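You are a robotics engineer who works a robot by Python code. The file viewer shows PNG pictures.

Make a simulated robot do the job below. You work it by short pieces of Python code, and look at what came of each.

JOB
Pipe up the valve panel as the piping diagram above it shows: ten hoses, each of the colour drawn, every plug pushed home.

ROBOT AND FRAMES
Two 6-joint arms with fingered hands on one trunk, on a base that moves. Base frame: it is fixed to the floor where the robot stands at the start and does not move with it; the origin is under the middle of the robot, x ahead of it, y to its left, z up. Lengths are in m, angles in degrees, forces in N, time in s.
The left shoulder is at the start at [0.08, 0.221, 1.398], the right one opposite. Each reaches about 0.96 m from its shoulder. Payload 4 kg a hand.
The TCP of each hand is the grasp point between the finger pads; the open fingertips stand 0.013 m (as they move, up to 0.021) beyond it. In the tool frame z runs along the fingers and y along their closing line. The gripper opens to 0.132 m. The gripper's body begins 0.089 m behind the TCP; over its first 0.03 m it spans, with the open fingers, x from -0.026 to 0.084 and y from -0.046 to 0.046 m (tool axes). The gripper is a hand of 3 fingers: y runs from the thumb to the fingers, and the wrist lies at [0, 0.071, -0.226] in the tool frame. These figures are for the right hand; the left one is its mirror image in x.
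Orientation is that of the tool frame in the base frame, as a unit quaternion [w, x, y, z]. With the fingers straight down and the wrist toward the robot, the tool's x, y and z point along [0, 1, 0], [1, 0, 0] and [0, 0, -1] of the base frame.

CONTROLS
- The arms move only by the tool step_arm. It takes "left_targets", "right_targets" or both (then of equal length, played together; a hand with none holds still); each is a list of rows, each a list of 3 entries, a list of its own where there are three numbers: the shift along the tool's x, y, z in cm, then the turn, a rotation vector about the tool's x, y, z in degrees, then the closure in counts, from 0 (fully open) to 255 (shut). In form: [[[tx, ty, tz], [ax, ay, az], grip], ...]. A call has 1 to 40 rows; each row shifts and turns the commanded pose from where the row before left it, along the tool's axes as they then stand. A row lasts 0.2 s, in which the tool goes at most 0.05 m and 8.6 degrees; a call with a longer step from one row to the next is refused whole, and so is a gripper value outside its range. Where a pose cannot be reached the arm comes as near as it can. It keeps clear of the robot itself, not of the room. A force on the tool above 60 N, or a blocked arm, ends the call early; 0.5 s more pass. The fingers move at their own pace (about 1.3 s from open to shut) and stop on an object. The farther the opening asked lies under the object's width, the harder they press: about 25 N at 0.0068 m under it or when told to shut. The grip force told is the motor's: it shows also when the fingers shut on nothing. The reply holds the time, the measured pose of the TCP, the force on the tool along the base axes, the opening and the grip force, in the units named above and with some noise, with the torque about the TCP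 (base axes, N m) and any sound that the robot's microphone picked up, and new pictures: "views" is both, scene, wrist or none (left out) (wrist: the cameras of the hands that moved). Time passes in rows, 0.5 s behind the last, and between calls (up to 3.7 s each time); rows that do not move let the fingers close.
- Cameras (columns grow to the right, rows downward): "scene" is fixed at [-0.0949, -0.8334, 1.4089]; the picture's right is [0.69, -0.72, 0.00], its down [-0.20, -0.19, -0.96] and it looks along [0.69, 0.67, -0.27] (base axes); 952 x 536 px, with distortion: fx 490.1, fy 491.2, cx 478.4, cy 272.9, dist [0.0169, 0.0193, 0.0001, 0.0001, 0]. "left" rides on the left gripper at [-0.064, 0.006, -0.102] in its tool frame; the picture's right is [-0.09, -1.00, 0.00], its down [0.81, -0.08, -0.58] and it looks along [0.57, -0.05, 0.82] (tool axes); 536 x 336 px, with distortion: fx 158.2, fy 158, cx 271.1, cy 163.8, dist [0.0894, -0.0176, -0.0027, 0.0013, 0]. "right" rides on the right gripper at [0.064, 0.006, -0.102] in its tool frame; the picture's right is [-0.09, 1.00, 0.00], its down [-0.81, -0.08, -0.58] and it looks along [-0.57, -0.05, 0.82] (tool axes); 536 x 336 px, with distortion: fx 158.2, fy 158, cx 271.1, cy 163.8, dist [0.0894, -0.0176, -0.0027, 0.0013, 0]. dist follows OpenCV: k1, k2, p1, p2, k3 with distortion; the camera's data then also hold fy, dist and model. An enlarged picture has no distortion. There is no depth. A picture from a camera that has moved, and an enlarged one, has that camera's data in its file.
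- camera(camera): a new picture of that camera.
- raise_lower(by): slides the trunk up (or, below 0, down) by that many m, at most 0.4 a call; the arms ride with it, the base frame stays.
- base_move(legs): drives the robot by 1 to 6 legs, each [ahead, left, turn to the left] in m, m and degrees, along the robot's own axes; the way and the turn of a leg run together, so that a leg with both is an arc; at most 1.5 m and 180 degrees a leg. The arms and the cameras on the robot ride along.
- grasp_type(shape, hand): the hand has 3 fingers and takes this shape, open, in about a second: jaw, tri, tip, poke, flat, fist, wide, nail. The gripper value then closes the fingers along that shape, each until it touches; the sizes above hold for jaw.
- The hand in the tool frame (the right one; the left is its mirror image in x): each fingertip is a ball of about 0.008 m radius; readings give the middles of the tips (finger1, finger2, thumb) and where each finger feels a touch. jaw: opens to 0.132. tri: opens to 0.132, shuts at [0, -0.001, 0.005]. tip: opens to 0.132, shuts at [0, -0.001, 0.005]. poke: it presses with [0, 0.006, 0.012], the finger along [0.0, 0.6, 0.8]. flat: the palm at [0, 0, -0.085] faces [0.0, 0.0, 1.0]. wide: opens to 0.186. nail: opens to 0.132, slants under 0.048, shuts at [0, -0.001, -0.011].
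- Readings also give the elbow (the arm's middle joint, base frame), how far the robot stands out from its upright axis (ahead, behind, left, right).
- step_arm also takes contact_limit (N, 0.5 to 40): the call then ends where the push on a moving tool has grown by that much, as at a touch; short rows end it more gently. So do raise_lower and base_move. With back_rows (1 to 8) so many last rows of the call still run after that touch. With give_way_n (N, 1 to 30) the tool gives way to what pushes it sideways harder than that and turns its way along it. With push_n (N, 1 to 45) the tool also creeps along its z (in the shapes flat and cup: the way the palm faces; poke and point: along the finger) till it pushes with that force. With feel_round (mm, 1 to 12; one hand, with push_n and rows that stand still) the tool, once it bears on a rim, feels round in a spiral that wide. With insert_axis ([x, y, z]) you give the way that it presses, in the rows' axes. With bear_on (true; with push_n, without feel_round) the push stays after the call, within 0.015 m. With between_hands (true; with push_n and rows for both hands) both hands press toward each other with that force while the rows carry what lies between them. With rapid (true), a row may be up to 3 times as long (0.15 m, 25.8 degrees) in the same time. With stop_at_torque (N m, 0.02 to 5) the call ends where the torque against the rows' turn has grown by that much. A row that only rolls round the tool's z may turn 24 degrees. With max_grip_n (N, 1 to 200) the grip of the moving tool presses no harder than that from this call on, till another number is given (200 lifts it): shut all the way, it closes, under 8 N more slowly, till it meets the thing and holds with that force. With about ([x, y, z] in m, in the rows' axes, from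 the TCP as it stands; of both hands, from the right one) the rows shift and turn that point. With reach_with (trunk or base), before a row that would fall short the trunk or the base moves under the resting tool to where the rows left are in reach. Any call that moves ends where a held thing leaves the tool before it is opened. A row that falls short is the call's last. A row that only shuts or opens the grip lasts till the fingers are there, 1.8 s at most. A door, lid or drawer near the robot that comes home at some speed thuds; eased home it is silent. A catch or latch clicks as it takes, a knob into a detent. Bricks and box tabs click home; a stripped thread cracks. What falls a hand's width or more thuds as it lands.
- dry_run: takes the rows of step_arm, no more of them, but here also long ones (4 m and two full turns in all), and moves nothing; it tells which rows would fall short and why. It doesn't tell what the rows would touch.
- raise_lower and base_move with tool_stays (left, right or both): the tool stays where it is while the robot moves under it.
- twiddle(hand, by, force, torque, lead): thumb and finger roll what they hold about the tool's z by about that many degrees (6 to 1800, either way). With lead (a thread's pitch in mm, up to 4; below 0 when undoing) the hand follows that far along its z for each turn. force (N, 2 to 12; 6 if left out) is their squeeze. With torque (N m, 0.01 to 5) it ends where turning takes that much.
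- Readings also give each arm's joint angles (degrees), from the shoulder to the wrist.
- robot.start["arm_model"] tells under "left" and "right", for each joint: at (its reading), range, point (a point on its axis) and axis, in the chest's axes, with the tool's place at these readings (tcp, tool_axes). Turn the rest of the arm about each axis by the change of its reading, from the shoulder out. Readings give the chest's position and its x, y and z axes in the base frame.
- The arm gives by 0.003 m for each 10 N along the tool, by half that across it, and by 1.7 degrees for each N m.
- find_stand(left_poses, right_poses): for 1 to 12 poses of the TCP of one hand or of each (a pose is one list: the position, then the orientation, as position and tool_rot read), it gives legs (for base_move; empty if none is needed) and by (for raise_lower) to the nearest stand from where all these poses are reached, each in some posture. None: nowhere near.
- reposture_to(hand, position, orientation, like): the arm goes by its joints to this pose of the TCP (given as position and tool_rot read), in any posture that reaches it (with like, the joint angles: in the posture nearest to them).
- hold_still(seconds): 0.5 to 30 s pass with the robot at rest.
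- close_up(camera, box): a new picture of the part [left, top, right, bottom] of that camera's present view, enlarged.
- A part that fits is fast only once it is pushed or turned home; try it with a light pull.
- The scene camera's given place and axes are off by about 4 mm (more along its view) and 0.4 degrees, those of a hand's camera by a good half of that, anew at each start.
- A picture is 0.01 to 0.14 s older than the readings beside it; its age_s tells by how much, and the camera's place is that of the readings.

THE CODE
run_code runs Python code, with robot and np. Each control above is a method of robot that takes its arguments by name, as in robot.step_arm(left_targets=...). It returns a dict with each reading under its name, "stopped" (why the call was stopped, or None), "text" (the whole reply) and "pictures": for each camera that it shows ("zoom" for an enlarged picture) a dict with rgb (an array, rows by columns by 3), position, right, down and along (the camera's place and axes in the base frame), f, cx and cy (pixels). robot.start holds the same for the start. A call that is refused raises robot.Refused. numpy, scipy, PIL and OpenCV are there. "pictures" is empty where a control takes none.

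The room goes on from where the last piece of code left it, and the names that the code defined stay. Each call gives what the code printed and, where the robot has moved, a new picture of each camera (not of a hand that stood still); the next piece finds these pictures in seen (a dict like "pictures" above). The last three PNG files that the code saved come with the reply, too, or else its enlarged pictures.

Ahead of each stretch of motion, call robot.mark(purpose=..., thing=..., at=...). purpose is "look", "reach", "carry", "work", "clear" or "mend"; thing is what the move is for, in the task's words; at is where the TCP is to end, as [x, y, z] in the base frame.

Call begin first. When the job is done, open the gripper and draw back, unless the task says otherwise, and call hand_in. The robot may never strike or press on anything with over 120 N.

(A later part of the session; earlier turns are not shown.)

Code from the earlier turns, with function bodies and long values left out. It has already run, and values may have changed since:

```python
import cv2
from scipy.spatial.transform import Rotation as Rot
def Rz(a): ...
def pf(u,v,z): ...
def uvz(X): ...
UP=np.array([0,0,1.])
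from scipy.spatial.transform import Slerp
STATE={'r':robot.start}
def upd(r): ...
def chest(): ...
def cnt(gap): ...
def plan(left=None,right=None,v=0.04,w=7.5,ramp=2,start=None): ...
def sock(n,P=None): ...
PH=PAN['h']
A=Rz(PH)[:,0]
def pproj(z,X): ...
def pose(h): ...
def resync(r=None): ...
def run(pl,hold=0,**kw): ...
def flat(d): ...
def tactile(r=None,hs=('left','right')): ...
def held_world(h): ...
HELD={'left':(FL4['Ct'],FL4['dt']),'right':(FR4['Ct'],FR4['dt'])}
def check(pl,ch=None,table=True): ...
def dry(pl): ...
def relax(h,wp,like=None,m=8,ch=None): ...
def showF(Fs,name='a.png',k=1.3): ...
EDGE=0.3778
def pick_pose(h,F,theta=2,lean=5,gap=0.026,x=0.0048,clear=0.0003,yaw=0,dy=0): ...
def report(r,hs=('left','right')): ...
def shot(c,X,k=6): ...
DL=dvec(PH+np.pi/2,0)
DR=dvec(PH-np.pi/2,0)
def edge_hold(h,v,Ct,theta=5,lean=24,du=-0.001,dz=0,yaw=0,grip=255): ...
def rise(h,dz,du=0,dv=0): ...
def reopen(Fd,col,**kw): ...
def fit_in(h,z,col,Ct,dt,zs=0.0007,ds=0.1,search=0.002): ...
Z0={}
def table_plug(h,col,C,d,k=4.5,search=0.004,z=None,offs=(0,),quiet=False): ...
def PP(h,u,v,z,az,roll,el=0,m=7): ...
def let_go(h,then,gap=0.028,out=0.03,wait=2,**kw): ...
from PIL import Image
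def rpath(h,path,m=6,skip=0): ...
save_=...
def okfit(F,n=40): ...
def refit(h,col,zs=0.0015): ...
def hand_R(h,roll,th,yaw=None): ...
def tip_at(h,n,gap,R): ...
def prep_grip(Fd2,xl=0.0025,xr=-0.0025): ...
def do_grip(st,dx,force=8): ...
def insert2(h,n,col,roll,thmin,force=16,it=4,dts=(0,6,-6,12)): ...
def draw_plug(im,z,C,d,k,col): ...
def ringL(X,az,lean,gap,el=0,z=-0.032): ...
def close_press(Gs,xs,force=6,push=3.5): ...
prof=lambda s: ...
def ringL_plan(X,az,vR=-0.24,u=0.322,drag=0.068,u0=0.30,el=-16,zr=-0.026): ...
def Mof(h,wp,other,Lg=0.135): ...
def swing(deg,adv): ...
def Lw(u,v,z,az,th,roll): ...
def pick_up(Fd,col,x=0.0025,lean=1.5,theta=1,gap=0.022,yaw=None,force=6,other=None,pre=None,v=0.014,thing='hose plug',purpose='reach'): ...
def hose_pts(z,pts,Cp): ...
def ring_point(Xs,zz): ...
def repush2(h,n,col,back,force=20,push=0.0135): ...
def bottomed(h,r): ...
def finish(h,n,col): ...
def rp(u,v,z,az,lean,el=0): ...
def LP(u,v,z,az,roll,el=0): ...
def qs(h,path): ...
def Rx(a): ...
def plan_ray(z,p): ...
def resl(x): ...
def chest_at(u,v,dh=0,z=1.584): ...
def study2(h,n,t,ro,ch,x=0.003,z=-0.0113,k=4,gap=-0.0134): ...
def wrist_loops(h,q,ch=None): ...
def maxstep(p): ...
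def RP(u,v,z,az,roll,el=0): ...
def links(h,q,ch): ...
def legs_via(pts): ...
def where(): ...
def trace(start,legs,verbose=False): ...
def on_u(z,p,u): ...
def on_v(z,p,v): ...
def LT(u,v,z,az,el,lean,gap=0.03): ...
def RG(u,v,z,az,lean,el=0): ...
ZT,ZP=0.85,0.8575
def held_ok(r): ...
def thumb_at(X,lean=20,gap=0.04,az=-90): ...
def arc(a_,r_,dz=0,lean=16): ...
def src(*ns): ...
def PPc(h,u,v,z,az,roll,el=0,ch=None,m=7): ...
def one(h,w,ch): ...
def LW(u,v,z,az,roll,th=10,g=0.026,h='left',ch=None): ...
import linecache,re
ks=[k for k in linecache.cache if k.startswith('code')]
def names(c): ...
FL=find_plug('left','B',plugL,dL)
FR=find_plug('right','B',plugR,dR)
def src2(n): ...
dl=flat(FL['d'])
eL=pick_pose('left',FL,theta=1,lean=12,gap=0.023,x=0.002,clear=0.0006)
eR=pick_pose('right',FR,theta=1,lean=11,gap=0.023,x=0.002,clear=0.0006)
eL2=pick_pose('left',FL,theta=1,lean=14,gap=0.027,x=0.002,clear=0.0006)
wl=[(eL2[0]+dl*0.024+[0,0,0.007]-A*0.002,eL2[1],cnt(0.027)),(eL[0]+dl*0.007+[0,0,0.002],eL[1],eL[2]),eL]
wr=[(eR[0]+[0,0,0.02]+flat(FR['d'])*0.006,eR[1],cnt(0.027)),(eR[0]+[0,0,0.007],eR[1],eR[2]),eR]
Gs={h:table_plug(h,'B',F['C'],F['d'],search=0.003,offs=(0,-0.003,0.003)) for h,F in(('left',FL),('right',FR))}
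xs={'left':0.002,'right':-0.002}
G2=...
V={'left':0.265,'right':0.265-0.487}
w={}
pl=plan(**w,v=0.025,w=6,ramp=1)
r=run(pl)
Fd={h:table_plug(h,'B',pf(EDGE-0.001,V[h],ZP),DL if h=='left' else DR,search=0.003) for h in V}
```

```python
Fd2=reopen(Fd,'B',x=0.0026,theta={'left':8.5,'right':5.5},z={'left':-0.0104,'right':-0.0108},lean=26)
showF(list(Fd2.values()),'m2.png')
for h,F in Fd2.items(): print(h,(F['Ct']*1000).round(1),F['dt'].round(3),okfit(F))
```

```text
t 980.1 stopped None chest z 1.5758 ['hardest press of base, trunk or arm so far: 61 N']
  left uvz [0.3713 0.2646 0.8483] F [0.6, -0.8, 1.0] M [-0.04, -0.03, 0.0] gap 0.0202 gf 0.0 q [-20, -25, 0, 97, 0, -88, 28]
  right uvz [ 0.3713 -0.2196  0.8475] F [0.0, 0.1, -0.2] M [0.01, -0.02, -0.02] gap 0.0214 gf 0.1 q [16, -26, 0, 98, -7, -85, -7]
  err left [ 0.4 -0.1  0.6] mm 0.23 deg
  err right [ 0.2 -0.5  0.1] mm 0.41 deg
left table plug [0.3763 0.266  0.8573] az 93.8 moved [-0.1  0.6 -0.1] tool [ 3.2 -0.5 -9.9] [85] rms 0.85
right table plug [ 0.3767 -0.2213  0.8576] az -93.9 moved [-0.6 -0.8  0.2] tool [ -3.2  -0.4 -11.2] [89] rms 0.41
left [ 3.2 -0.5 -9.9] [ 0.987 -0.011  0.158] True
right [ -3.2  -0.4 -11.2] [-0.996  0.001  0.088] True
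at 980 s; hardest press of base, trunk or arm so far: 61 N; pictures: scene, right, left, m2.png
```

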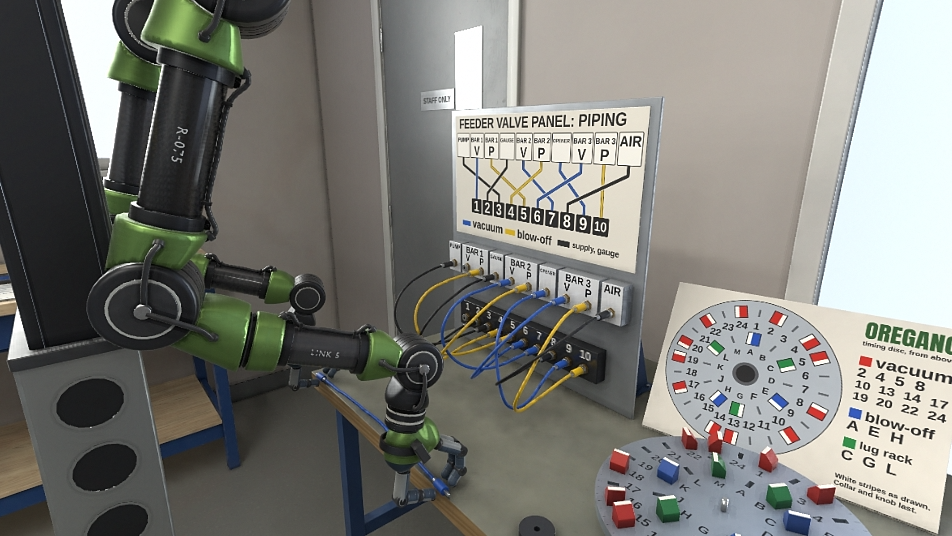

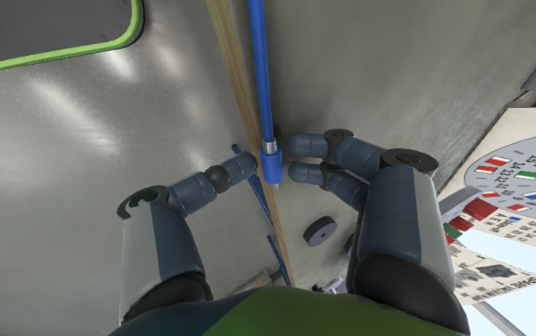

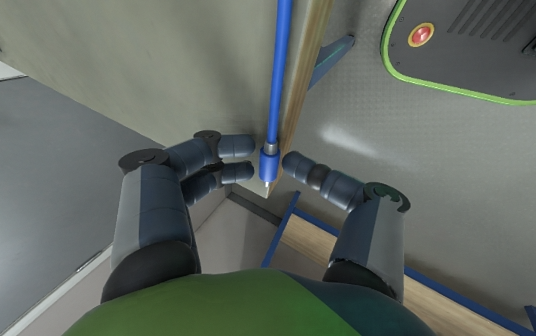

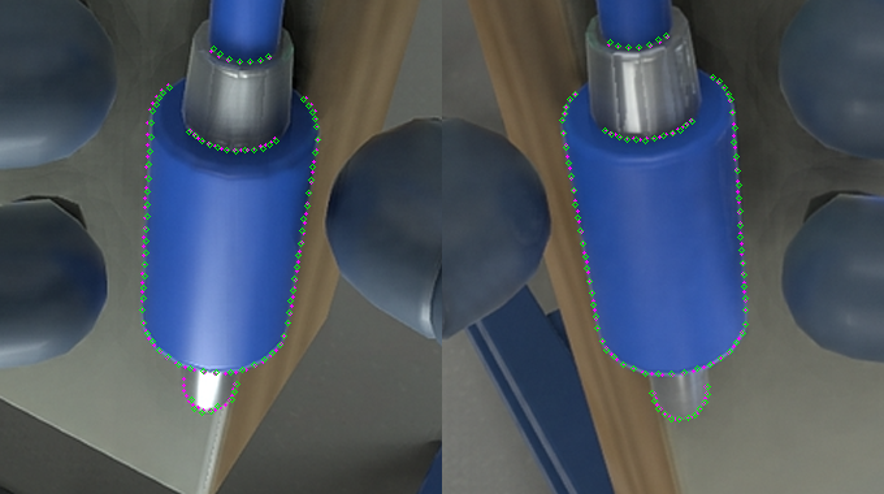

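```python
st,dx=prep_grip(Fd2,0.0026,-0.0026)
ok=do_grip(st,dx,force=6.5); print(ok)
TT={h:table_plug(h,'B',*held_world(h),search=0.002) for h in('left','right')}
for h in TT:
    if okfit(TT[h]): HELD[h]=(TT[h]['Ct'],TT[h]['dt']); Z0[h]=TT[h]['Ct'][2]
    print(TT[h]['dt'].round(3))
showF(list(TT.values()),'m2.png'); report(STATE['r'],['left','right'])
ch=chest()
for t,ro in[(8,54),(8,57),(10,54),(10,57),(10,60),(12,57),(12,60)]: study2('left','1',t,ro,ch,z=-0.0098,k=4)
```

```text
left gf 6.9 gap 0.0117 touch [[-0.009, 0.0081, -0.0107], [0.0117, 0.0076, -0.0094], [-0.0005, -0.0066, -0.011]]
  right gf 6.4 gap 0.0114 touch [[0.0118, 0.0069, -0.0122], [-0.0112, 0.0076, -0.0102], [0.0002, -0.0078, -0.0132]]
True
left table plug [0.3753 0.2679 0.8575] az 95.2 moved [0.4 1.7 0.1] tool [ 4.3  0.6 -9.3] [58] rms 0.31
right table plug [ 0.3762 -0.2228  0.8576] az -94.6 moved [-0.4 -1.3 -0.1] tool [ -4.    0.1 -10.7] [56] rms 0.41
[ 0.99  -0.028  0.136]
[-0.997 -0.01   0.081]
t 981.3 stopped None chest z 1.5758 ['left_mean force: [0.31, -0.6, -0.14]', 'right_mean force: [0.09, 0.18, 0.01]', 'hardest press of base, trunk or arm so far: 61 N']
  left uvz [0.3714 0.2652 0.8484] F [0.2, -0.7, 0.0] M [0.01, 0.01, -0.03] gap 0.0117 gf 6.9 q [-20, -25, 0, 97, 0, -88, 28]
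  right uvz [ 0.3713 -0.2202  0.8475] F [1.1, 0.4, 0.2] M [-0.03, 0.02, 0.01] gap 0.0114 gf 6.4 q [16, -26, 0, 98, -7, -85, -8]
left 1 8 54 m 33 [4, 33, 0, 35, 16, -63, -95] [(9.6, 'lowblock', 'fdj'), (21.3, 'p2', 'rd'), (22.7, 's2', 'ftip'), (26.0, 'loopGAUGE', 'rd')] (22.2, 'pPUMP', 'wball')
left 1 8 57 m 28 [5, 35, 0, 30, 20, -61, -98] [(9.6, 'lowblock', 'fdj'), (22.1, 'p2', 'rtip'), (23.3, 's2', 'ftip'), (27.0, 'loopGAUGE', 'rtip')] (29.6, 'pPUMP', 'wball')
left 1 10 54 m 37 [3, 31, 0, 39, 16, -63, -93] [(9.8, 'lowblock', 'fdj'), (20.8, 'p2', 'rd'), (23.0, 's2', 'ftip'), (25.5, 'loopGAUGE', 'rd')] (23.1, 'pPUMP', 'wball')
left 1 10 57 m 33 [4, 32, 0, 35, 20, -61, -96] [(9.8, 'lowblock', 'fdj'), (21.6, 'p2', 'rtip'), (23.6, 's2', 'ftip'), (26.5, 'loopGAUGE', 'rtip')] (30.6, 'pPUMP', 'wball')
left 1 10 60 m 28 [5, 34, 0, 30, 24, -59, -100] [(9.8, 'lowblock', 'fdj'), (22.3, 'p2', 'rtip'), (24.3, 's2', 'ftip'), (27.1, 'loopGAUGE', 'rtip')] (38.0, 'pPUMP', 'wball')
left 1 12 57 m 37 [4, 30, 0, 39, 19, -61, -94] [(10.1, 'lowblock', 'fdj'), (21.1, 'p2', 'rtip'), (23.9, 's2', 'ftip'), (26.0, 'loopGAUGE', 'rtip')] (31.0, 'pPUMP', 'wball')
left 1 12 60 m 33 [5, 31, 0, 35, 23, -60, -98] [(10.1, 'lowblock', 'fdj'), (21.8, 'p2', 'rtip'), (24.6, 's2', 'ftip'), (26.6, 'loopGAUGE', 'rtip')] (38.5, 'pPUMP', 'wball')
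at 981 s; hardest press of base, trunk or arm so far: 61 N; pictures: scene, right, left, m2.png
```

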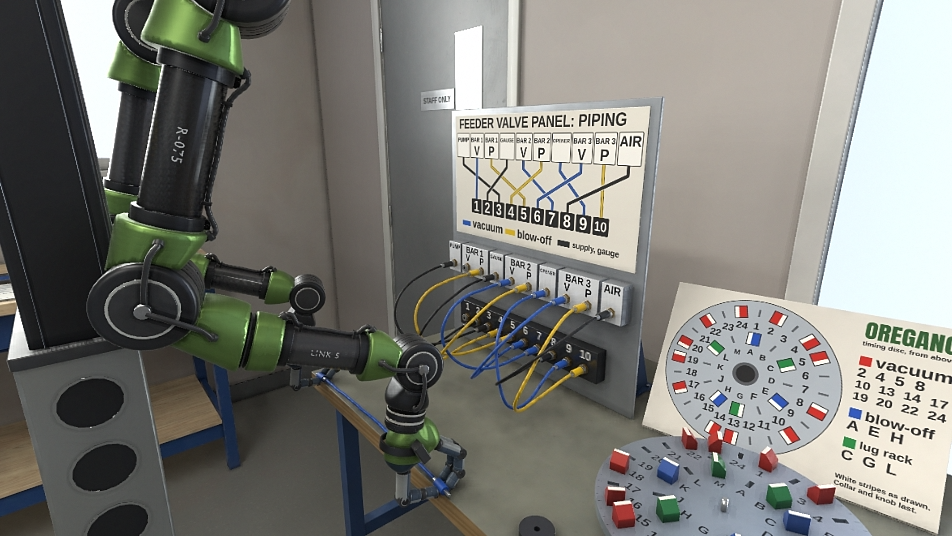

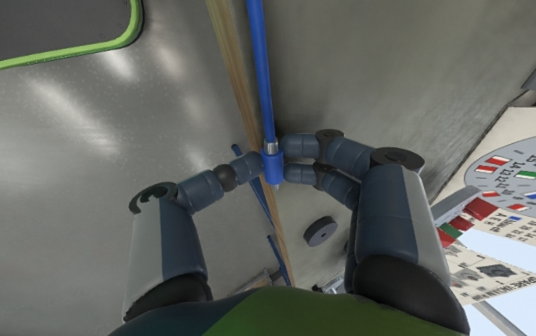

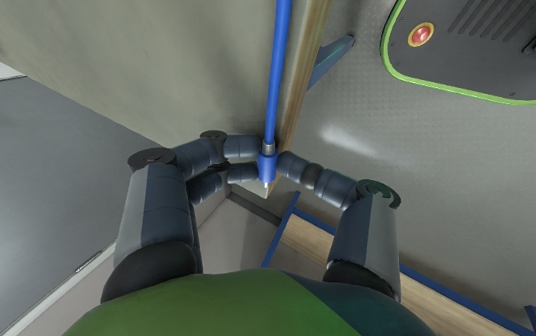

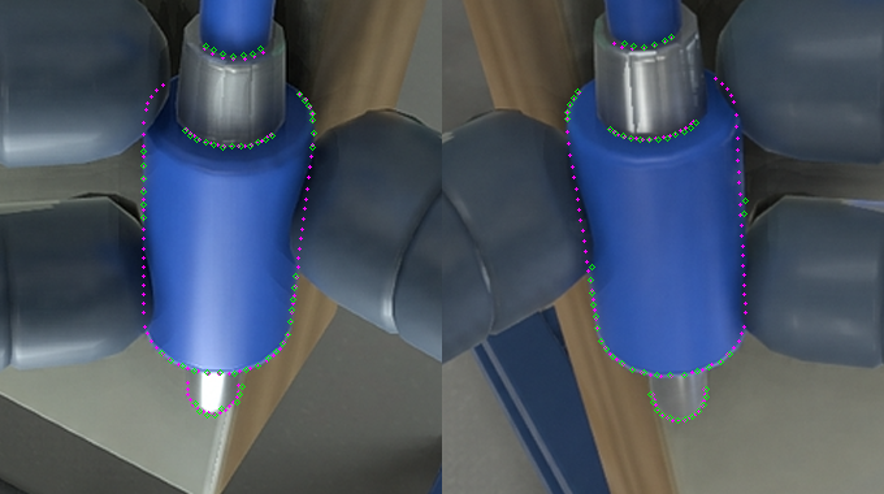

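```python
R1=hand_R('left',58,9)
wl=[rise('left',0.012,0.001,-0.002),PP('left',0.345,0.275,0.91,84,27,10),PP('left',0.275,0.298,0.915,64,34,10),PP('left',0.20,0.304,0.915,42,45,8),PP('left',0.14,0.282,0.912,25,53,5),PP('left',0.09,0.24,0.922,10,57,2),tip_at('left','1',0.02,R1),tip_at('left','1',0.008,R1)]
wr=[rise('right',0.012,0.001,0.002),PP('right',0.352,-0.18,0.885,-100,23,6),PP('right',0.326,-0.127,0.887,-108,20,6)]+[PP('right',0.324,v_,0.887,-108,20,6) for v_ in(-0.11,-0.098,-0.092,-0.09,-0.09)]
pl=plan(left=wl,right=wr,v=0.025,w=6); check(pl); print([maxstep(p) for p in pl.values()])
for w_ in wl[3:]: one('left',w_,chest())
for a_,b_ in zip(wl,wr):
    f_=lambda h,w:w[0]+w[1]@(HELD[h][0]-HELD[h][1]*0.021); print(round(np.linalg.norm(f_('left',a_)-f_('right',b_)),3),end=' ')
```

```text
left rows 23 min margin 17 at 4 jump 9 end q [  5.  27.   0.  43.  20. -65. -97.] clear [(3.8, 'table', 'ttip', 0), (13.2, 'loopPUMP', 'rk', 15), (19.8, 's1', 'ftip', 23), (25.4, 'p2', 'ftip', 23)]
right rows 23 min margin 12 at 8 jump 10 end q [ -21.  -13.    0.   93.    5. -102.   42.] clear [(3.7, 'table', 'ttip', 0), (66.1, 'loopB3V', 'rk', 15), (80.1, 'loopAIR', 'fk', 8), (81.8, 'loopOPEN', 'rk', 8)]
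hands apart 0.221
[(np.float64(5.742833772863522), np.float64(0.023909864691499316)), (np.float64(3.1378054657069376), np.float64(0.02123051158367552))]
[0.197 0.298 0.907] m 50 [9, -15, 0, 95, -5, -65, -52] [(25.0, 'loopPUMP', 'rk'), (42.7, 'table', 'tm'), (126.1, 'loopGAUGE', 'rdj')] [(126.4, 'PUMP'), (200.3, 'B1P')]
[0.139 0.274 0.905] m 51 [13, -2, 0, 80, 11, -64, -78] [(16.9, 'loopPUMP', 'rk'), (28.2, 'table', 'tk'), (99.6, 'loopGAUGE', 'rdj')] [(92.4, 'PUMP'), (194.0, 'B1P')]
[0.091 0.232 0.916] m 47 [10, 12, 0, 64, 18, -68, -91] [(30.0, 'table', 'tk'), (31.0, 'loopPUMP', 'cam'), (64.4, 'loopGAUGE', 'rd')] [(56.5, 'PUMP'), (169.6, 'B1P')]
[0.049 0.19  0.929] m 46 [5, 24, 0, 48, 20, -67, -97] [(21.6, 'loopPUMP', 'flange2'), (28.0, 'p2', 'ftip'), (28.6, 'loopGAUGE', 'rtip')] [(25.4, 'PUMP'), (138.8, 'B1P')]
[0.037 0.19  0.929] m 41 [5, 27, 0, 43, 20, -65, -97] [(19.8, 's1', 'ftip'), (22.9, 'loopPUMP', 'flange2'), (25.4, 'p2', 'ftip')] [(27.2, 'PUMP'), (139.9, 'B1P')]
0.445 0.415 0.389 0.395 0.386 0.373 0.369 0.378
at 981 s; hardest press of base, trunk or arm so far: 61 N; pictures: none, as the robot has not moved
```

```python
if dry(pl):
    robot.mark(purpose='carry',thing='blue hose to socket 1',at=wl[-1][0].round(3).tolist())
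    r=run(pl,max_grip_n=6.5); tactile()
    if not r['stopped'] and r['left_finger_gap']>0.008:
        ok=insert2('left','1','B',58,9,force=18)
```

```text
t 986.5 stopped None chest z 1.5755 ['hardest press of base, trunk or arm so far: 61 N']
  left uvz [0.0371 0.1886 0.9287] F [0.3, -0.3, 0.4] M [0.02, -0.01, -0.04] gap 0.011 gf 3.6 q [5, 25, 0, 46, 20, -66, -97]
  right uvz [ 0.3185 -0.0887  0.8759] F [0.0, -0.6, -0.3] M [-0.04, -0.01, 0.02] gap 0.0114 gf 6.5 q [-21, -14, 0, 94, 5, -102, 42]
  err left [ 0.  -1.  -0.1] mm 0.29 deg
  err right [ 1.5  0.3 -0.4] mm 0.18 deg
  left gf 3.6 gap 0.011 touch [[-0.008, 0.0081, -0.0116], [0.0112, 0.007, -0.0104], [0.0004, -0.0065, -0.0124]]
  right gf 6.5 gap 0.0114 touch [[0.0095, 0.0069, -0.0129], [-0.0111, 0.0071, -0.0098], [0.0005, -0.0081, -0.0133]]
left anchor [ 0.7  1.5 -1.1] [ 5.1  0.5 -8.6] tilt 1.1 yaw -3.1 rms 0.40 [62] dev 6.9
left 1 tip u,v,z mm [ 6.7  3.2 -0.4] az 7.5 el 3.0
  turn 1.5 wrist 35
left anchor [-0.4 -0.7  0.4] [ 5.9  0.4 -8.3] tilt -0.4 yaw -3.7 rms 0.53 [57] dev 1.6
left 1 tip u,v,z mm [ 5.1 -0.2  0.3] az 8.3 el 4.4
  turn 0.6 wrist 35
991.1 None [-2.2 -0.5 -0.4] 0.0105
992.4 None [-3.2  0.   0.1] 0.0098 lat 0.004282107077076285
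t 993.7 stopped None chest z 1.5785 ['heard: snap', 'hardest press of base, trunk or arm so far: 61 N']
  left uvz [0.0158 0.1897 0.9297] F [-13.4, 0.1, 1.9] M [0.04, -0.2, 0.03] gap 0.0086 gf 18.0 q [5, 32, 0, 34, 22, -60, -101]
  left gf 18.0 gap 0.0086 touch [[-0.0082, 0.0087, -0.0122], [0.0109, 0.0069, -0.0104], [-0.0002, -0.0059, -0.0119]]
left 1 tip u,v,z mm [-15.1  -1.2   0.3] az -0.4 el 0.0
in 1
at 994 s; hardest press of base, trunk or arm so far: 61 N; pictures: scene, right, left, m2.png
```

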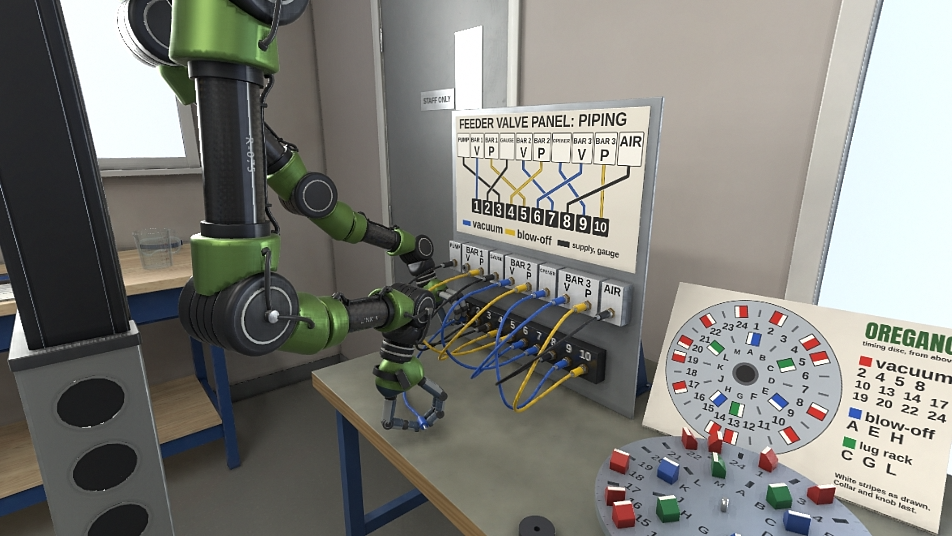

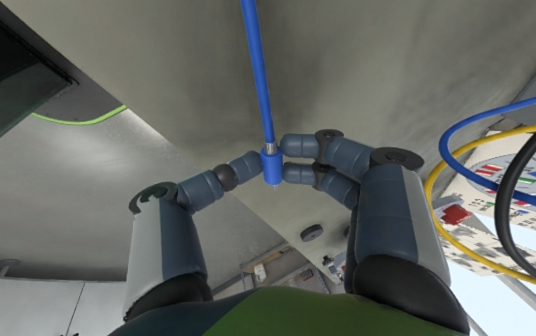

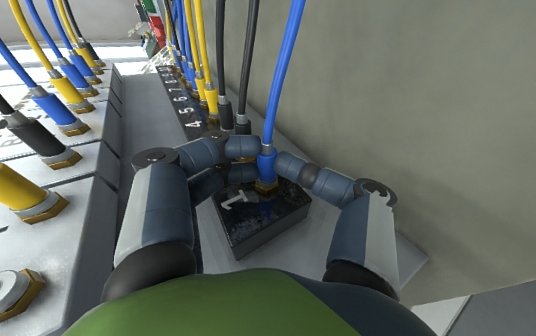

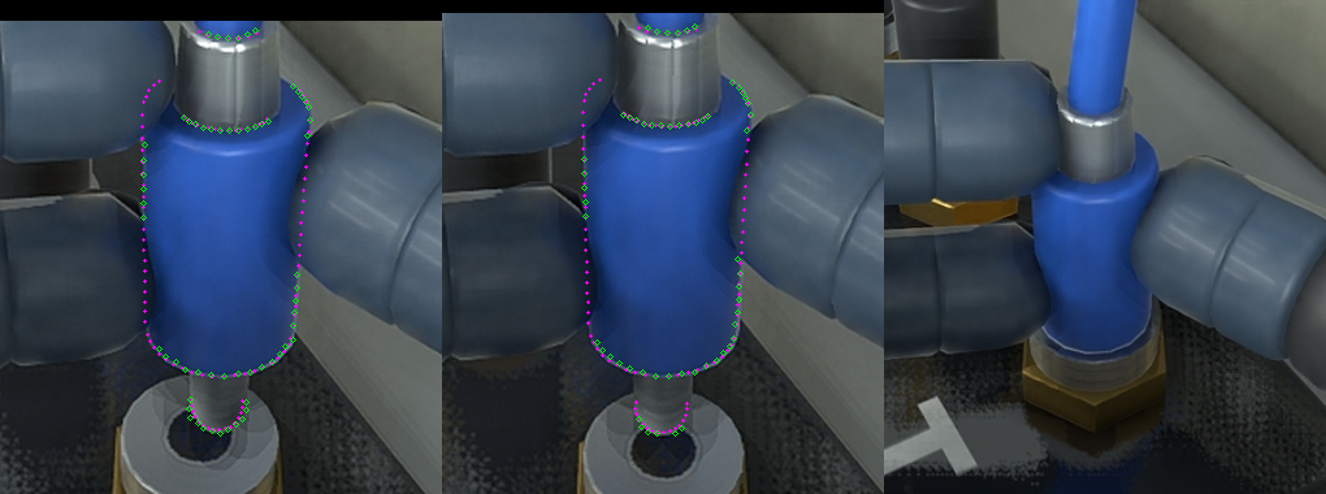

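```python
Lh=let_go('left',[LW(0.042,0.275,0.932,0,58,12),LW(0.115,0.335,0.935,15,50,10),LW(0.24,0.36,0.98,30,35,10)],gap=0.026,out=0.024,v=0.035,w=7)
pl={'left':Lh}; check(pl); print(maxstep(Lh))
for w_ in Lh[3:]: one('left',w_,chest())
legs=legs_via([(0.657,0.173,0)]); print(legs,trace((where()[0][0],where()[0][1],where()[1]),legs))
chN=chest_at(0.657,0.173,0,1.578)
for t,ro in[(2,5),(2,7),(4,5)]: study2('right','B1V',t,ro,chN,x=0.004,z=-0.0105,k=4)
```

```text
left rows 15 min margin 24 at 0 jump 11 end q [ 21. -13.   0. 109.  -6. -89. -75.] clear [(-2.9, 'p1', 'rtip', 0), (-2.5, 's1', 'ftip', 0), (4.8, 'lowblock', 'ftip', 0), (22.3, 's2', 'ftip', 0)]
hands apart 0.312
(np.float64(5.460825963952025), np.float64(0.03251409952384137))
[0.018 0.191 0.931] m 32 [5, 32, 0, 34, 21, -60, -101] [(-0.5, 'p1', 'ftip'), (2.5, 's1', 'ftip'), (14.1, 'lowblock', 'ftip')] [(32.8, 'PUMP'), (144.4, 'B1P')]
[0.02  0.199 0.938] m 36 [6, 31, 0, 38, 21, -63, -101] [(4.0, 'p1', 'ttip'), (9.1, 's1', 'ftip'), (16.7, 'lowblock', 'ftip')] [(39.8, 'PUMP'), (151.9, 'B1P')]
[0.026 0.219 0.942] m 40 [8, 29, 0, 42, 21, -65, -102] [(18.6, 'p1', 'rtip'), (22.6, 'lowblock', 'ftip'), (23.3, 's1', 'ftip')] [(58.1, 'PUMP'), (170.3, 'B1P')]
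[0.034 0.25  0.936] m 40 [12, 28, 0, 42, 21, -66, -103] [(33.2, 'lowblock', 'fdj'), (43.3, 'p1', 'rtip'), (47.7, 's1', 'ftip')] [(86.1, 'PUMP'), (199.1, 'B1P')]
[0.045 0.28  0.932] m 44 [15, 26, 0, 46, 20, -68, -102] [(52.4, 'table', 'tk'), (52.6, 'loopPUMP', 'rk'), (58.4, 'lowblock', 'fdj')] [(111.6, 'PUMP'), (225.1, 'B1P')]
[0.066 0.305 0.933] m 44 [17, 19, 0, 57, 16, -71, -98] [(53.1, 'loopPUMP', 'rk'), (65.5, 'table', 'tdj'), (78.2, 'pPUMP', 'fk')] [(125.7, 'PUMP'), (238.8, 'B1P')]
[0.092 0.324 0.934] m 41 [19, 13, 0, 67, 13, -74, -94] [(53.4, 'loopPUMP', 'rk'), (74.2, 'table', 'ttip'), (97.5, 'pPUMP', 'fk')] [(137.5, 'PUMP'), (248.8, 'B1P')]
[0.122 0.338 0.936] m 38 [21, 7, 0, 76, 10, -77, -90] [(54.1, 'loopPUMP', 'rk'), (81.4, 'table', 'ttip'), (118.6, 'pPUMP', 'fk')] [(147.6, 'PUMP'), (255.0, 'B1P')]
[0.152 0.348 0.942] m 35 [21, 2, 0, 86, 5, -80, -86] [(57.6, 'loopPUMP', 'rk'), (92.7, 'table', 'ttip'), (138.6, 'pPUMP', 'fk')] [(158.7, 'PUMP'), (260.1, 'B1P')]
[0.181 0.356 0.953] m 32 [22, -4, 0, 94, 1, -83, -82] [(66.9, 'loopPUMP', 'rk'), (106.5, 'table', 'ttip'), (158.5, 'pPUMP', 'fk')] [(173.0, 'PUMP'), (266.7, 'B1P')]
[0.211 0.36  0.966] m 29 [22, -8, 0, 102, -3, -86, -79] [(78.8, 'loopPUMP', 'rm1'), (120.7, 'table', 'ttip'), (178.5, 'pPUMP', 'fk')] [(189.6, 'PUMP'), (274.2, 'B1P')]
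[0.23  0.361 0.975] m 27 [21, -12, 0, 107, -5, -88, -77] [(88.3, 'loopPUMP', 'rdj'), (130.0, 'table', 'ttip'), (185.5, 'loopB1P', 'rk')] [(201.1, 'PUMP'), (279.1, 'B1P')]
[0.24 0.36 0.98] m 26 [21, -13, 0, 109, -6, -89, -75] [(93.3, 'loopPUMP', 'rdj'), (134.5, 'table', 'ttip'), (187.3, 'loopB1P', 'rk')] [(207.0, 'PUMP'), (281.5, 'B1P')]
[[0.001, 0.0998, -0.04]] [(np.float64(0.657), np.float64(0.173), 0, np.float64(0.026))]
right B1V 2 5 m 12 [-28, 45, 0, 43, -32, -103, -65] [(4.7, 'pB1P', 'tm'), (5.1, 'sPUMP', 'fdj'), (5.4, 'pPUMP', 'fdj'), (8.6, 'upblock', 'fk')] (18.7, 'plate', 'wcyl')
right B1V 2 7 m 13 [-27, 44, 0, 46, -31, -102, -66] [(3.0, 'pB1P', 'tm'), (5.8, 'sPUMP', 'fdj'), (6.2, 'pPUMP', 'fdj'), (8.6, 'upblock', 'fk')] (19.0, 'plate', 'wcyl')
right B1V 4 5 m 12 [-28, 43, 0, 47, -33, -103, -65] [(4.6, 'pB1P', 'tm'), (5.3, 'sPUMP', 'fdj'), (5.4, 'pPUMP', 'rm1'), (9.4, 'loopPUMP', 'rm1')] (26.4, 'plate', 'wcyl')
at 994 s; hardest press of base, trunk or arm so far: 61 N; pictures: none, as the robot has not moved
```

```python
robot.mark(purpose='clear',thing='plug in socket 1',at=Lh[-1][0].round(3).tolist())
r=run(pl)
if not r['stopped']:
    robot.mark(purpose='carry',thing='blue hose to BAR 1 V',at=(sock('B1V')-A*0.037-[0,0,0.013]).round(3).tolist())
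    r=upd(robot.base_move(legs=legs)); print(r['stopped'],where()); resync(); report(r,['left','right']); tactile(hs=['right'])
    G2=[refit('right','B')]; showF(G2,'m2.png')
    z=robot.close_up(camera='scene',box=[360,230,620,430])['pictures']['zoom']; save_(z,'m1.png',1.2)
```

```text
t 997.6 stopped None chest z 1.5785 ['hardest press of base, trunk or arm so far: 61 N']
  left uvz [0.2425 0.3601 0.9794] F [-0.2, -0.1, 0.0] M [0.02, -0.04, -0.01] gap 0.0268 gf 0.0 q [21, -15, 0, 110, -6, -89, -75]
  err left [-2.5  0.4 -0.6] mm 0.30 deg
None (array([0.6578, 0.176 ]), np.float64(-0.3))
t 999.4 stopped None chest z 1.58 ['hardest press of base, trunk or arm so far: 61 N']
  left uvz [0.2422 0.4617 0.9785] F [-0.2, -0.7, -0.1] M [-0.03, 0.02, 0.0] gap 0.0268 gf 0.0 q [21, -15, 0, 110, -6, -89, -75]
  right uvz [0.3179 0.014  0.8757] F [0.0, -0.3, -0.5] M [-0.02, 0.0, 0.04] gap 0.0111 gf 6.6 q [-21, -13, 0, 93, 5, -102, 42]
  right gf 6.6 gap 0.0111 touch [[0.0109, 0.0071, -0.012], [-0.0112, 0.0073, -0.0099], [0.0, -0.0083, -0.0136]]
right [ -3.4  -0.1 -11.7] tilt 5.8 yaw -0.8 rms 0.30 [68]
at 999 s; hardest press of base, trunk or arm so far: 61 N; pictures: scene, right, left, m2.png, m1.png
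```

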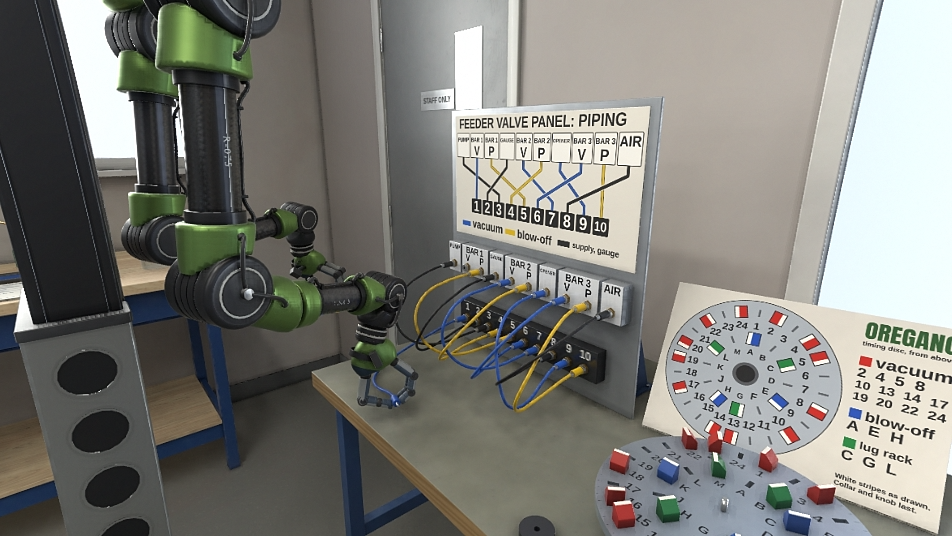

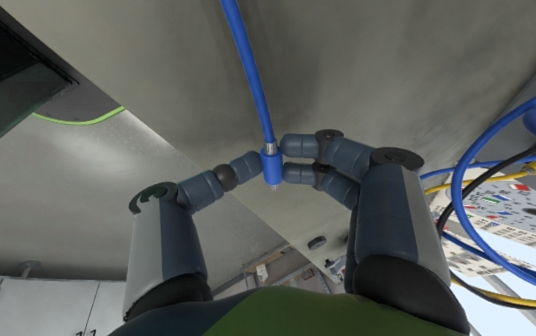

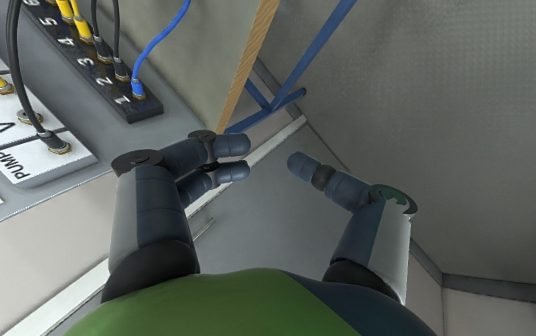

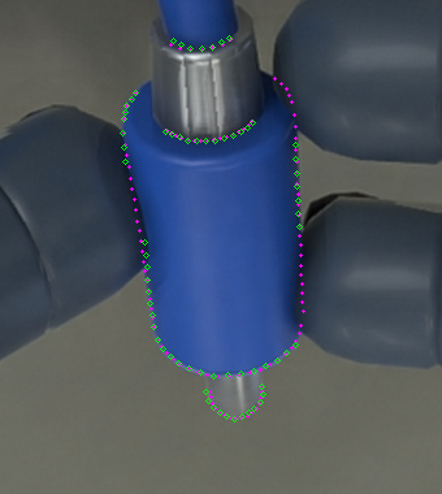

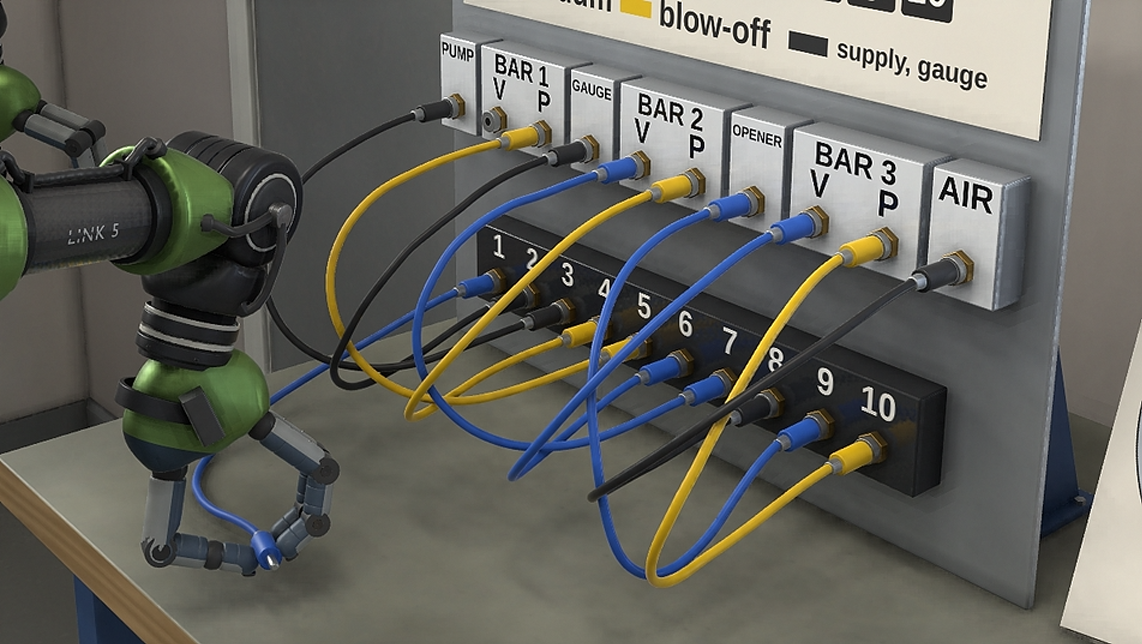

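```python
z=shot('left',sock('B1V'),5); im=cv2.resize(z['rgb'],None,fx=2,fy=2,interpolation=cv2.INTER_CUBIC)
for t in np.linspace(0,2*np.pi,16,endpoint=False):
    p_=pproj(z,sock('B1V')+0.0085*(np.cos(t)*UP+np.sin(t)*np.cross(UP,A)))[0]; cv2.circle(im,(int(p_[0]*2),int(p_[1]*2)),2,(255,0,0),-1)
Image.fromarray(im).save('m1.png')
HELD['right']=(np.array([-0.0038,0,-0.011]),HELD['right'][1]); Z0['right']=-0.0108
RG_=hand_R('right',5,2.5)
wr=[PP('right',0.322,0.055,0.94,-86,25,20),PP('right',0.295,0.105,1.015,-58,25,34),PP('right',0.222,0.155,1.078,-30,17,34),PP('right',0.135,0.188,1.098,-9,8,14),relax('right',tip_at('right','B1V',0.025,RG_),m=6),relax('right',tip_at('right','B1V',0.008,RG_),m=6)]
for w_ in wr:
    one('right',w_,chest()); dd=Rz(PH).T@(w_[1]@HELD['right'][1]); print('   az %.0f el %.0f'%(np.degrees(np.arctan2(dd[1],dd[0])),np.degrees(np.arcsin(dd[2]))))
pl=plan(right=wr,v=0.025,w=6); pl['right']=rpath('right',pl['right'],m=5); check(pl); print(maxstep(pl['right']))
```

```text
[0.317 0.054 0.929] m 7 [-41, -14, 0, 100, -11, -108, 40] [(74.1, 'loopGAUGE', 'rk'), (74.5, 'table', 'ttip'), (77.9, 'loopB1P', 'rk')] [(169.5, 'GAUGE'), (169.6, 'B1P')]
   az -86 el 17
[0.289 0.105 1.005] m 8 [-54, -17, 0, 109, -33, -107, 20] [(83.8, 'loopB1P', 'fdj'), (84.2, 'loopGAUGE', 'ftip'), (116.8, 'loopB2V', 'ftip')] [(224.3, 'B1P'), (227.7, 'GAUGE')]
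   az -57 el 30
[0.217 0.156 1.068] m 8 [-50, -8, 0, 110, -46, -107, -17] [(63.0, 'loopB1P', 'ttip'), (79.3, 'loopGAUGE', 'ttip'), (101.1, 'loopPUMP', 'rdj')] [(214.8, 'B1P'), (227.0, 'GAUGE')]
   az -28 el 37
[0.135 0.189 1.086] m 7 [-37, 10, 0, 100, -40, -108, -54] [(39.4, 'loopB1P', 'ttip'), (63.6, 'loopPUMP', 'rdj'), (67.1, 'loopGAUGE', 'tk')] [(190.3, 'B1P'), (202.3, 'PUMP')]
   az -5 el 20
[0.055 0.197 1.065] m 6 [-29, 35, 0, 62, -33, -109, -68] [(10.3, 'pPUMP', 'fdj'), (11.3, 'loopB1P', 'tm'), (12.7, 'loopPUMP', 'fdj')] [(145.3, 'PUMP'), (157.2, 'B1P')]
   az 1 el -3
[0.038 0.197 1.065] m 8 [-28, 39, 0, 55, -33, -107, -67] [(5.9, 'pPUMP', 'fdj'), (8.3, 'pB1P', 'tm'), (10.5, 'loopB1P', 'tm')] [(143.0, 'PUMP'), (156.5, 'B1P')]
   az 0 el -3
right rows 27 min margin 5 at 23 jump 12 end q [ -28.   39.    0.   55.  -33. -107.  -67.] clear [(5.9, 'pPUMP', 'fdj', 27), (8.3, 'pB1P', 'tm', 27), (10.4, 'loopPUMP', 'fdj', 26), (10.5, 'loopB1P', 'tm', 26)]
hands apart 0.179
(np.float64(5.994786897944492), np.float64(0.02402935894144702))
at 999 s; hardest press of base, trunk or arm so far: 61 N; pictures: m1.png
```

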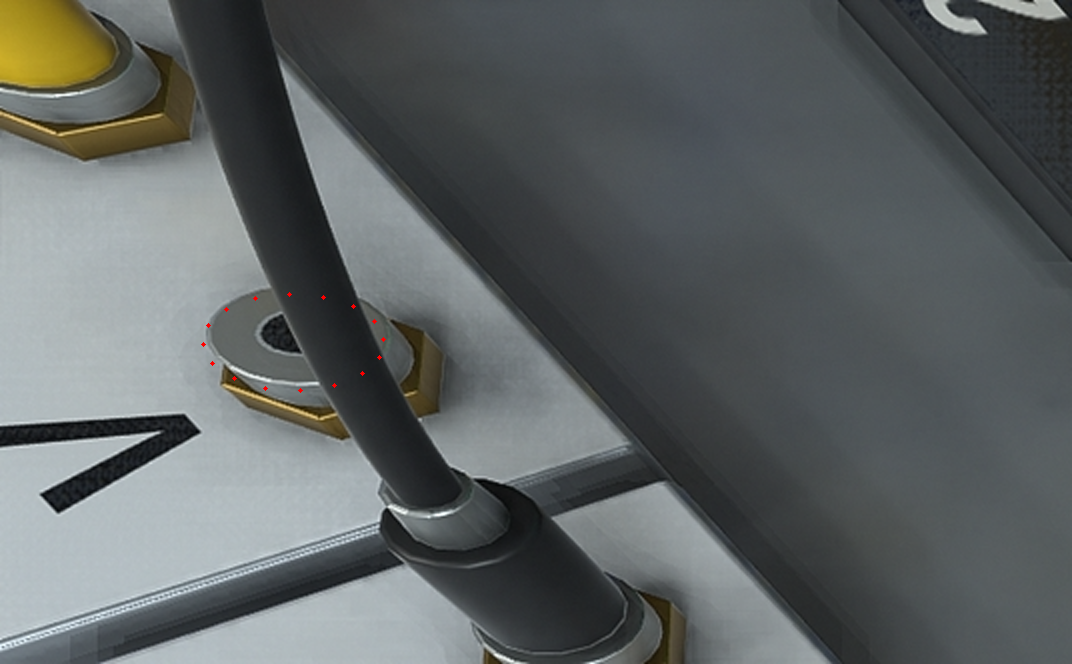

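```python
if dry(pl):
    robot.mark(purpose='carry',thing='blue hose to BAR 1 V',at=pl['right'][-1][0].round(3).tolist())
    r=run(pl,max_grip_n=6.5); tactile(hs=['right'])
    if not r['stopped'] and r['right_finger_gap']>0.007:
        ok=insert2('right','B1V','B',5,2.0,force=16,dts=(-6,0,-12,6))
```

```text
t 1005.6 stopped None chest z 1.5782 ['hardest press of base, trunk or arm so far: 61 N']
  right uvz [0.0363 0.1933 1.0656] F [-0.1, -0.2, -1.0] M [-0.01, -0.01, 0.02] gap 0.0108 gf 6.1 q [-29, 37, 0, 58, -33, -108, -68]
  err right [ 1.  -3.6  0.3] mm 0.35 deg
  right gf 6.1 gap 0.0108 touch [[0.0102, 0.0059, -0.0122], [-0.0111, 0.0066, -0.0096], [0.0003, -0.0088, -0.0123]]
right anchor [ 0.4 -0.7  0.5] [ -3.4  -0.2 -11.7] tilt 5.9 yaw -0.9 rms 0.62 [61] dev 0.1
right B1V tip u,v,z mm [ 6.6 -4.6  1.5] az -0.0 el -3.2
  turn 3.2 wrist 33
right anchor [ 0.2 -0.2  0.2] [ -3.3  -0.2 -11.8] tilt 6.1 yaw -0.7 rms 0.52 [59] dev 0.3
right B1V tip u,v,z mm [ 5.4 -0.   0.2] az 0.3 el -0.2
  turn 0.3 wrist 33
1007.2 None [-1.3 -0.5  0. ] 0.0109
1007.9 None [-2.1  0.7  0. ] 0.0109 lat 1.8863837725948676e-07
t 1009.3 stopped None chest z 1.5789 ['hardest press of base, trunk or arm so far: 61 N']
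  right uvz [0.017  0.1974 1.0618] F [-16.6, 1.4, 2.0] M [-0.03, -0.22, 0.03] gap 0.0103 gf 16.0 q [-29, 40, 0, 51, -34, -103, -65]
  right gf 16.0 gap 0.0103 touch [[0.0108, 0.0074, -0.0112], [-0.014, 0.0078, -0.0073], [0.0003, -0.0067, -0.0134]]
right B1V tip u,v,z mm [-11.5   0.4  -1.3] az 0.3 el -0.5
NOT in B1V
at 1009 s; hardest press of base, trunk or arm so far: 61 N; pictures: scene, right, m2.png
```

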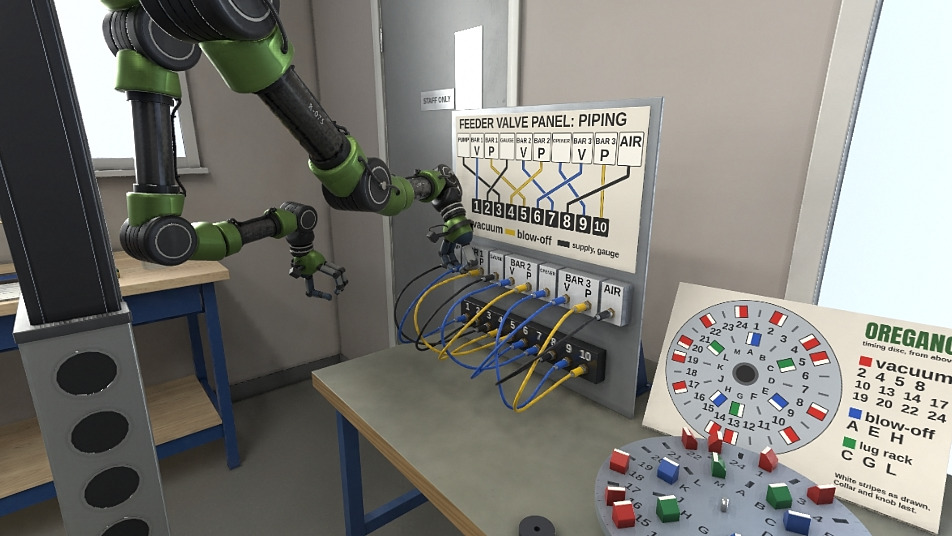

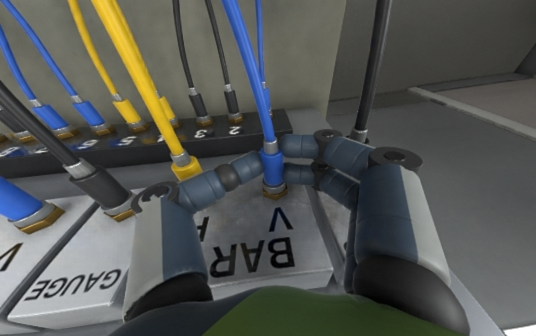

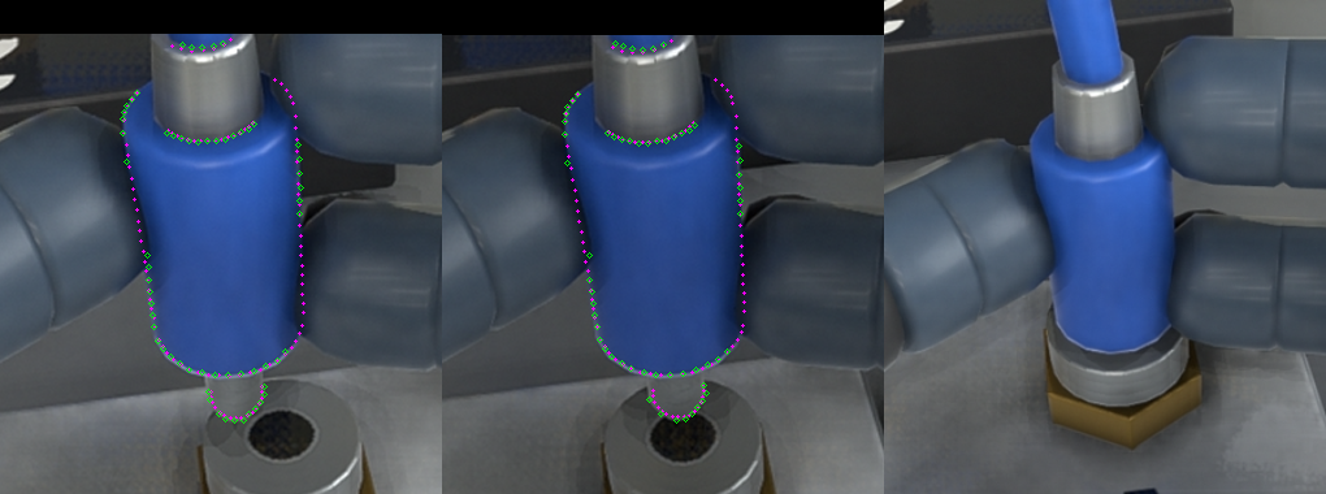

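```python
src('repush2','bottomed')
z=shot('right',sock('B1V')-A*0.016,4.2); G=fit_in('right',z,'B',HELD['right'][0],HELD['right'][1],zs=0.001,ds=0.08); dep=-uvz(G['C']+G['d']*0.0264)[0]; print((G['Ct']*1000).round(1),G['n'],G['rms'],dep,np.degrees(np.arccos(G['d']@A)))
```

```text
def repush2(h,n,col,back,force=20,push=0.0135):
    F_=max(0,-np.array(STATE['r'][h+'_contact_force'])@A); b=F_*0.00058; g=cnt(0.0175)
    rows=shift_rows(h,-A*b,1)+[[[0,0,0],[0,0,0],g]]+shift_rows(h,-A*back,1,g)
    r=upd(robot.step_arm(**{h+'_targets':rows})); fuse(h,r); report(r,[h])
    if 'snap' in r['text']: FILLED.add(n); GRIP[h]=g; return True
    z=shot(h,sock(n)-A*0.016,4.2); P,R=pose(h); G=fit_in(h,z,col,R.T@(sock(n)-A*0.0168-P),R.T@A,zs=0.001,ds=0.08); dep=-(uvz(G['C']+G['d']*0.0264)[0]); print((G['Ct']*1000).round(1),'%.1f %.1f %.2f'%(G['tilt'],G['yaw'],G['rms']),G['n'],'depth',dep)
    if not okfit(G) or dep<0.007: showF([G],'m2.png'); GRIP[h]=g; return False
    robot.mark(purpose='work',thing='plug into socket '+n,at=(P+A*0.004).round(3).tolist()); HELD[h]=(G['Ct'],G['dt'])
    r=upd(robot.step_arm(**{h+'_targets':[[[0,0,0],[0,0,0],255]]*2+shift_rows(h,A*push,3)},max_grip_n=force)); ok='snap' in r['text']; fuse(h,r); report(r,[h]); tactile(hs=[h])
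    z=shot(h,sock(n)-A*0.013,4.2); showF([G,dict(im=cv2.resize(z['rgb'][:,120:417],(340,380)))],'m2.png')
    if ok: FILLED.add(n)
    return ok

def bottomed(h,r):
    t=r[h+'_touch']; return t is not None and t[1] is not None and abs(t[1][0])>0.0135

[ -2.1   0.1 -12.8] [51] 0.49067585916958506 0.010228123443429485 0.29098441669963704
at 1009 s; hardest press of base, trunk or arm so far: 61 N; pictures: 2251_zoom.png
```

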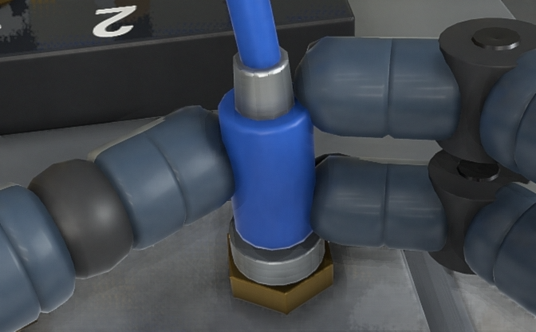

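```python
robot.mark(purpose='work',thing='plug into socket BAR 1 V',at=(pose('right')[0]).round(3).tolist())
ok=finish('right','B1V','B'); print(ok)
```

```text
finish [ -2.2   0.1 -12.7] [51] 0.47 depth 0.010298719481473522 angle 0.2604518801761724
t 1011.0 stopped None chest z 1.5783 ['hardest press of base, trunk or arm so far: 61 N']
  right uvz [0.0228 0.1975 1.0624] F [0.4, 1.1, 0.2] M [-0.02, -0.03, 0.03] gap 0.0175 gf 0.0 q [-29, 38, 0, 56, -34, -105, -65]
[ -8.4  -0.6 -10.9] 6.5 -0.6 0.38 [75] depth 0.01093108597550173
t 1012.7 stopped None chest z 1.5802 ['heard: snap', 'hardest press of base, trunk or arm so far: 61 N']
  right uvz [0.0198 0.1966 1.061 ] F [-21.7, 0.8, -0.5] M [-0.02, -0.26, -0.02] gap 0.0094 gf 20.0 q [-29, 40, 0, 52, -34, -103, -65]
  right gf 20.0 gap 0.0094 touch [[0.0104, 0.0053, -0.0123], [-0.0104, 0.0072, -0.0114], [0.0002, -0.0055, -0.0141]]
True
at 1013 s; hardest press of base, trunk or arm so far: 61 N; pictures: scene, m2.png
```

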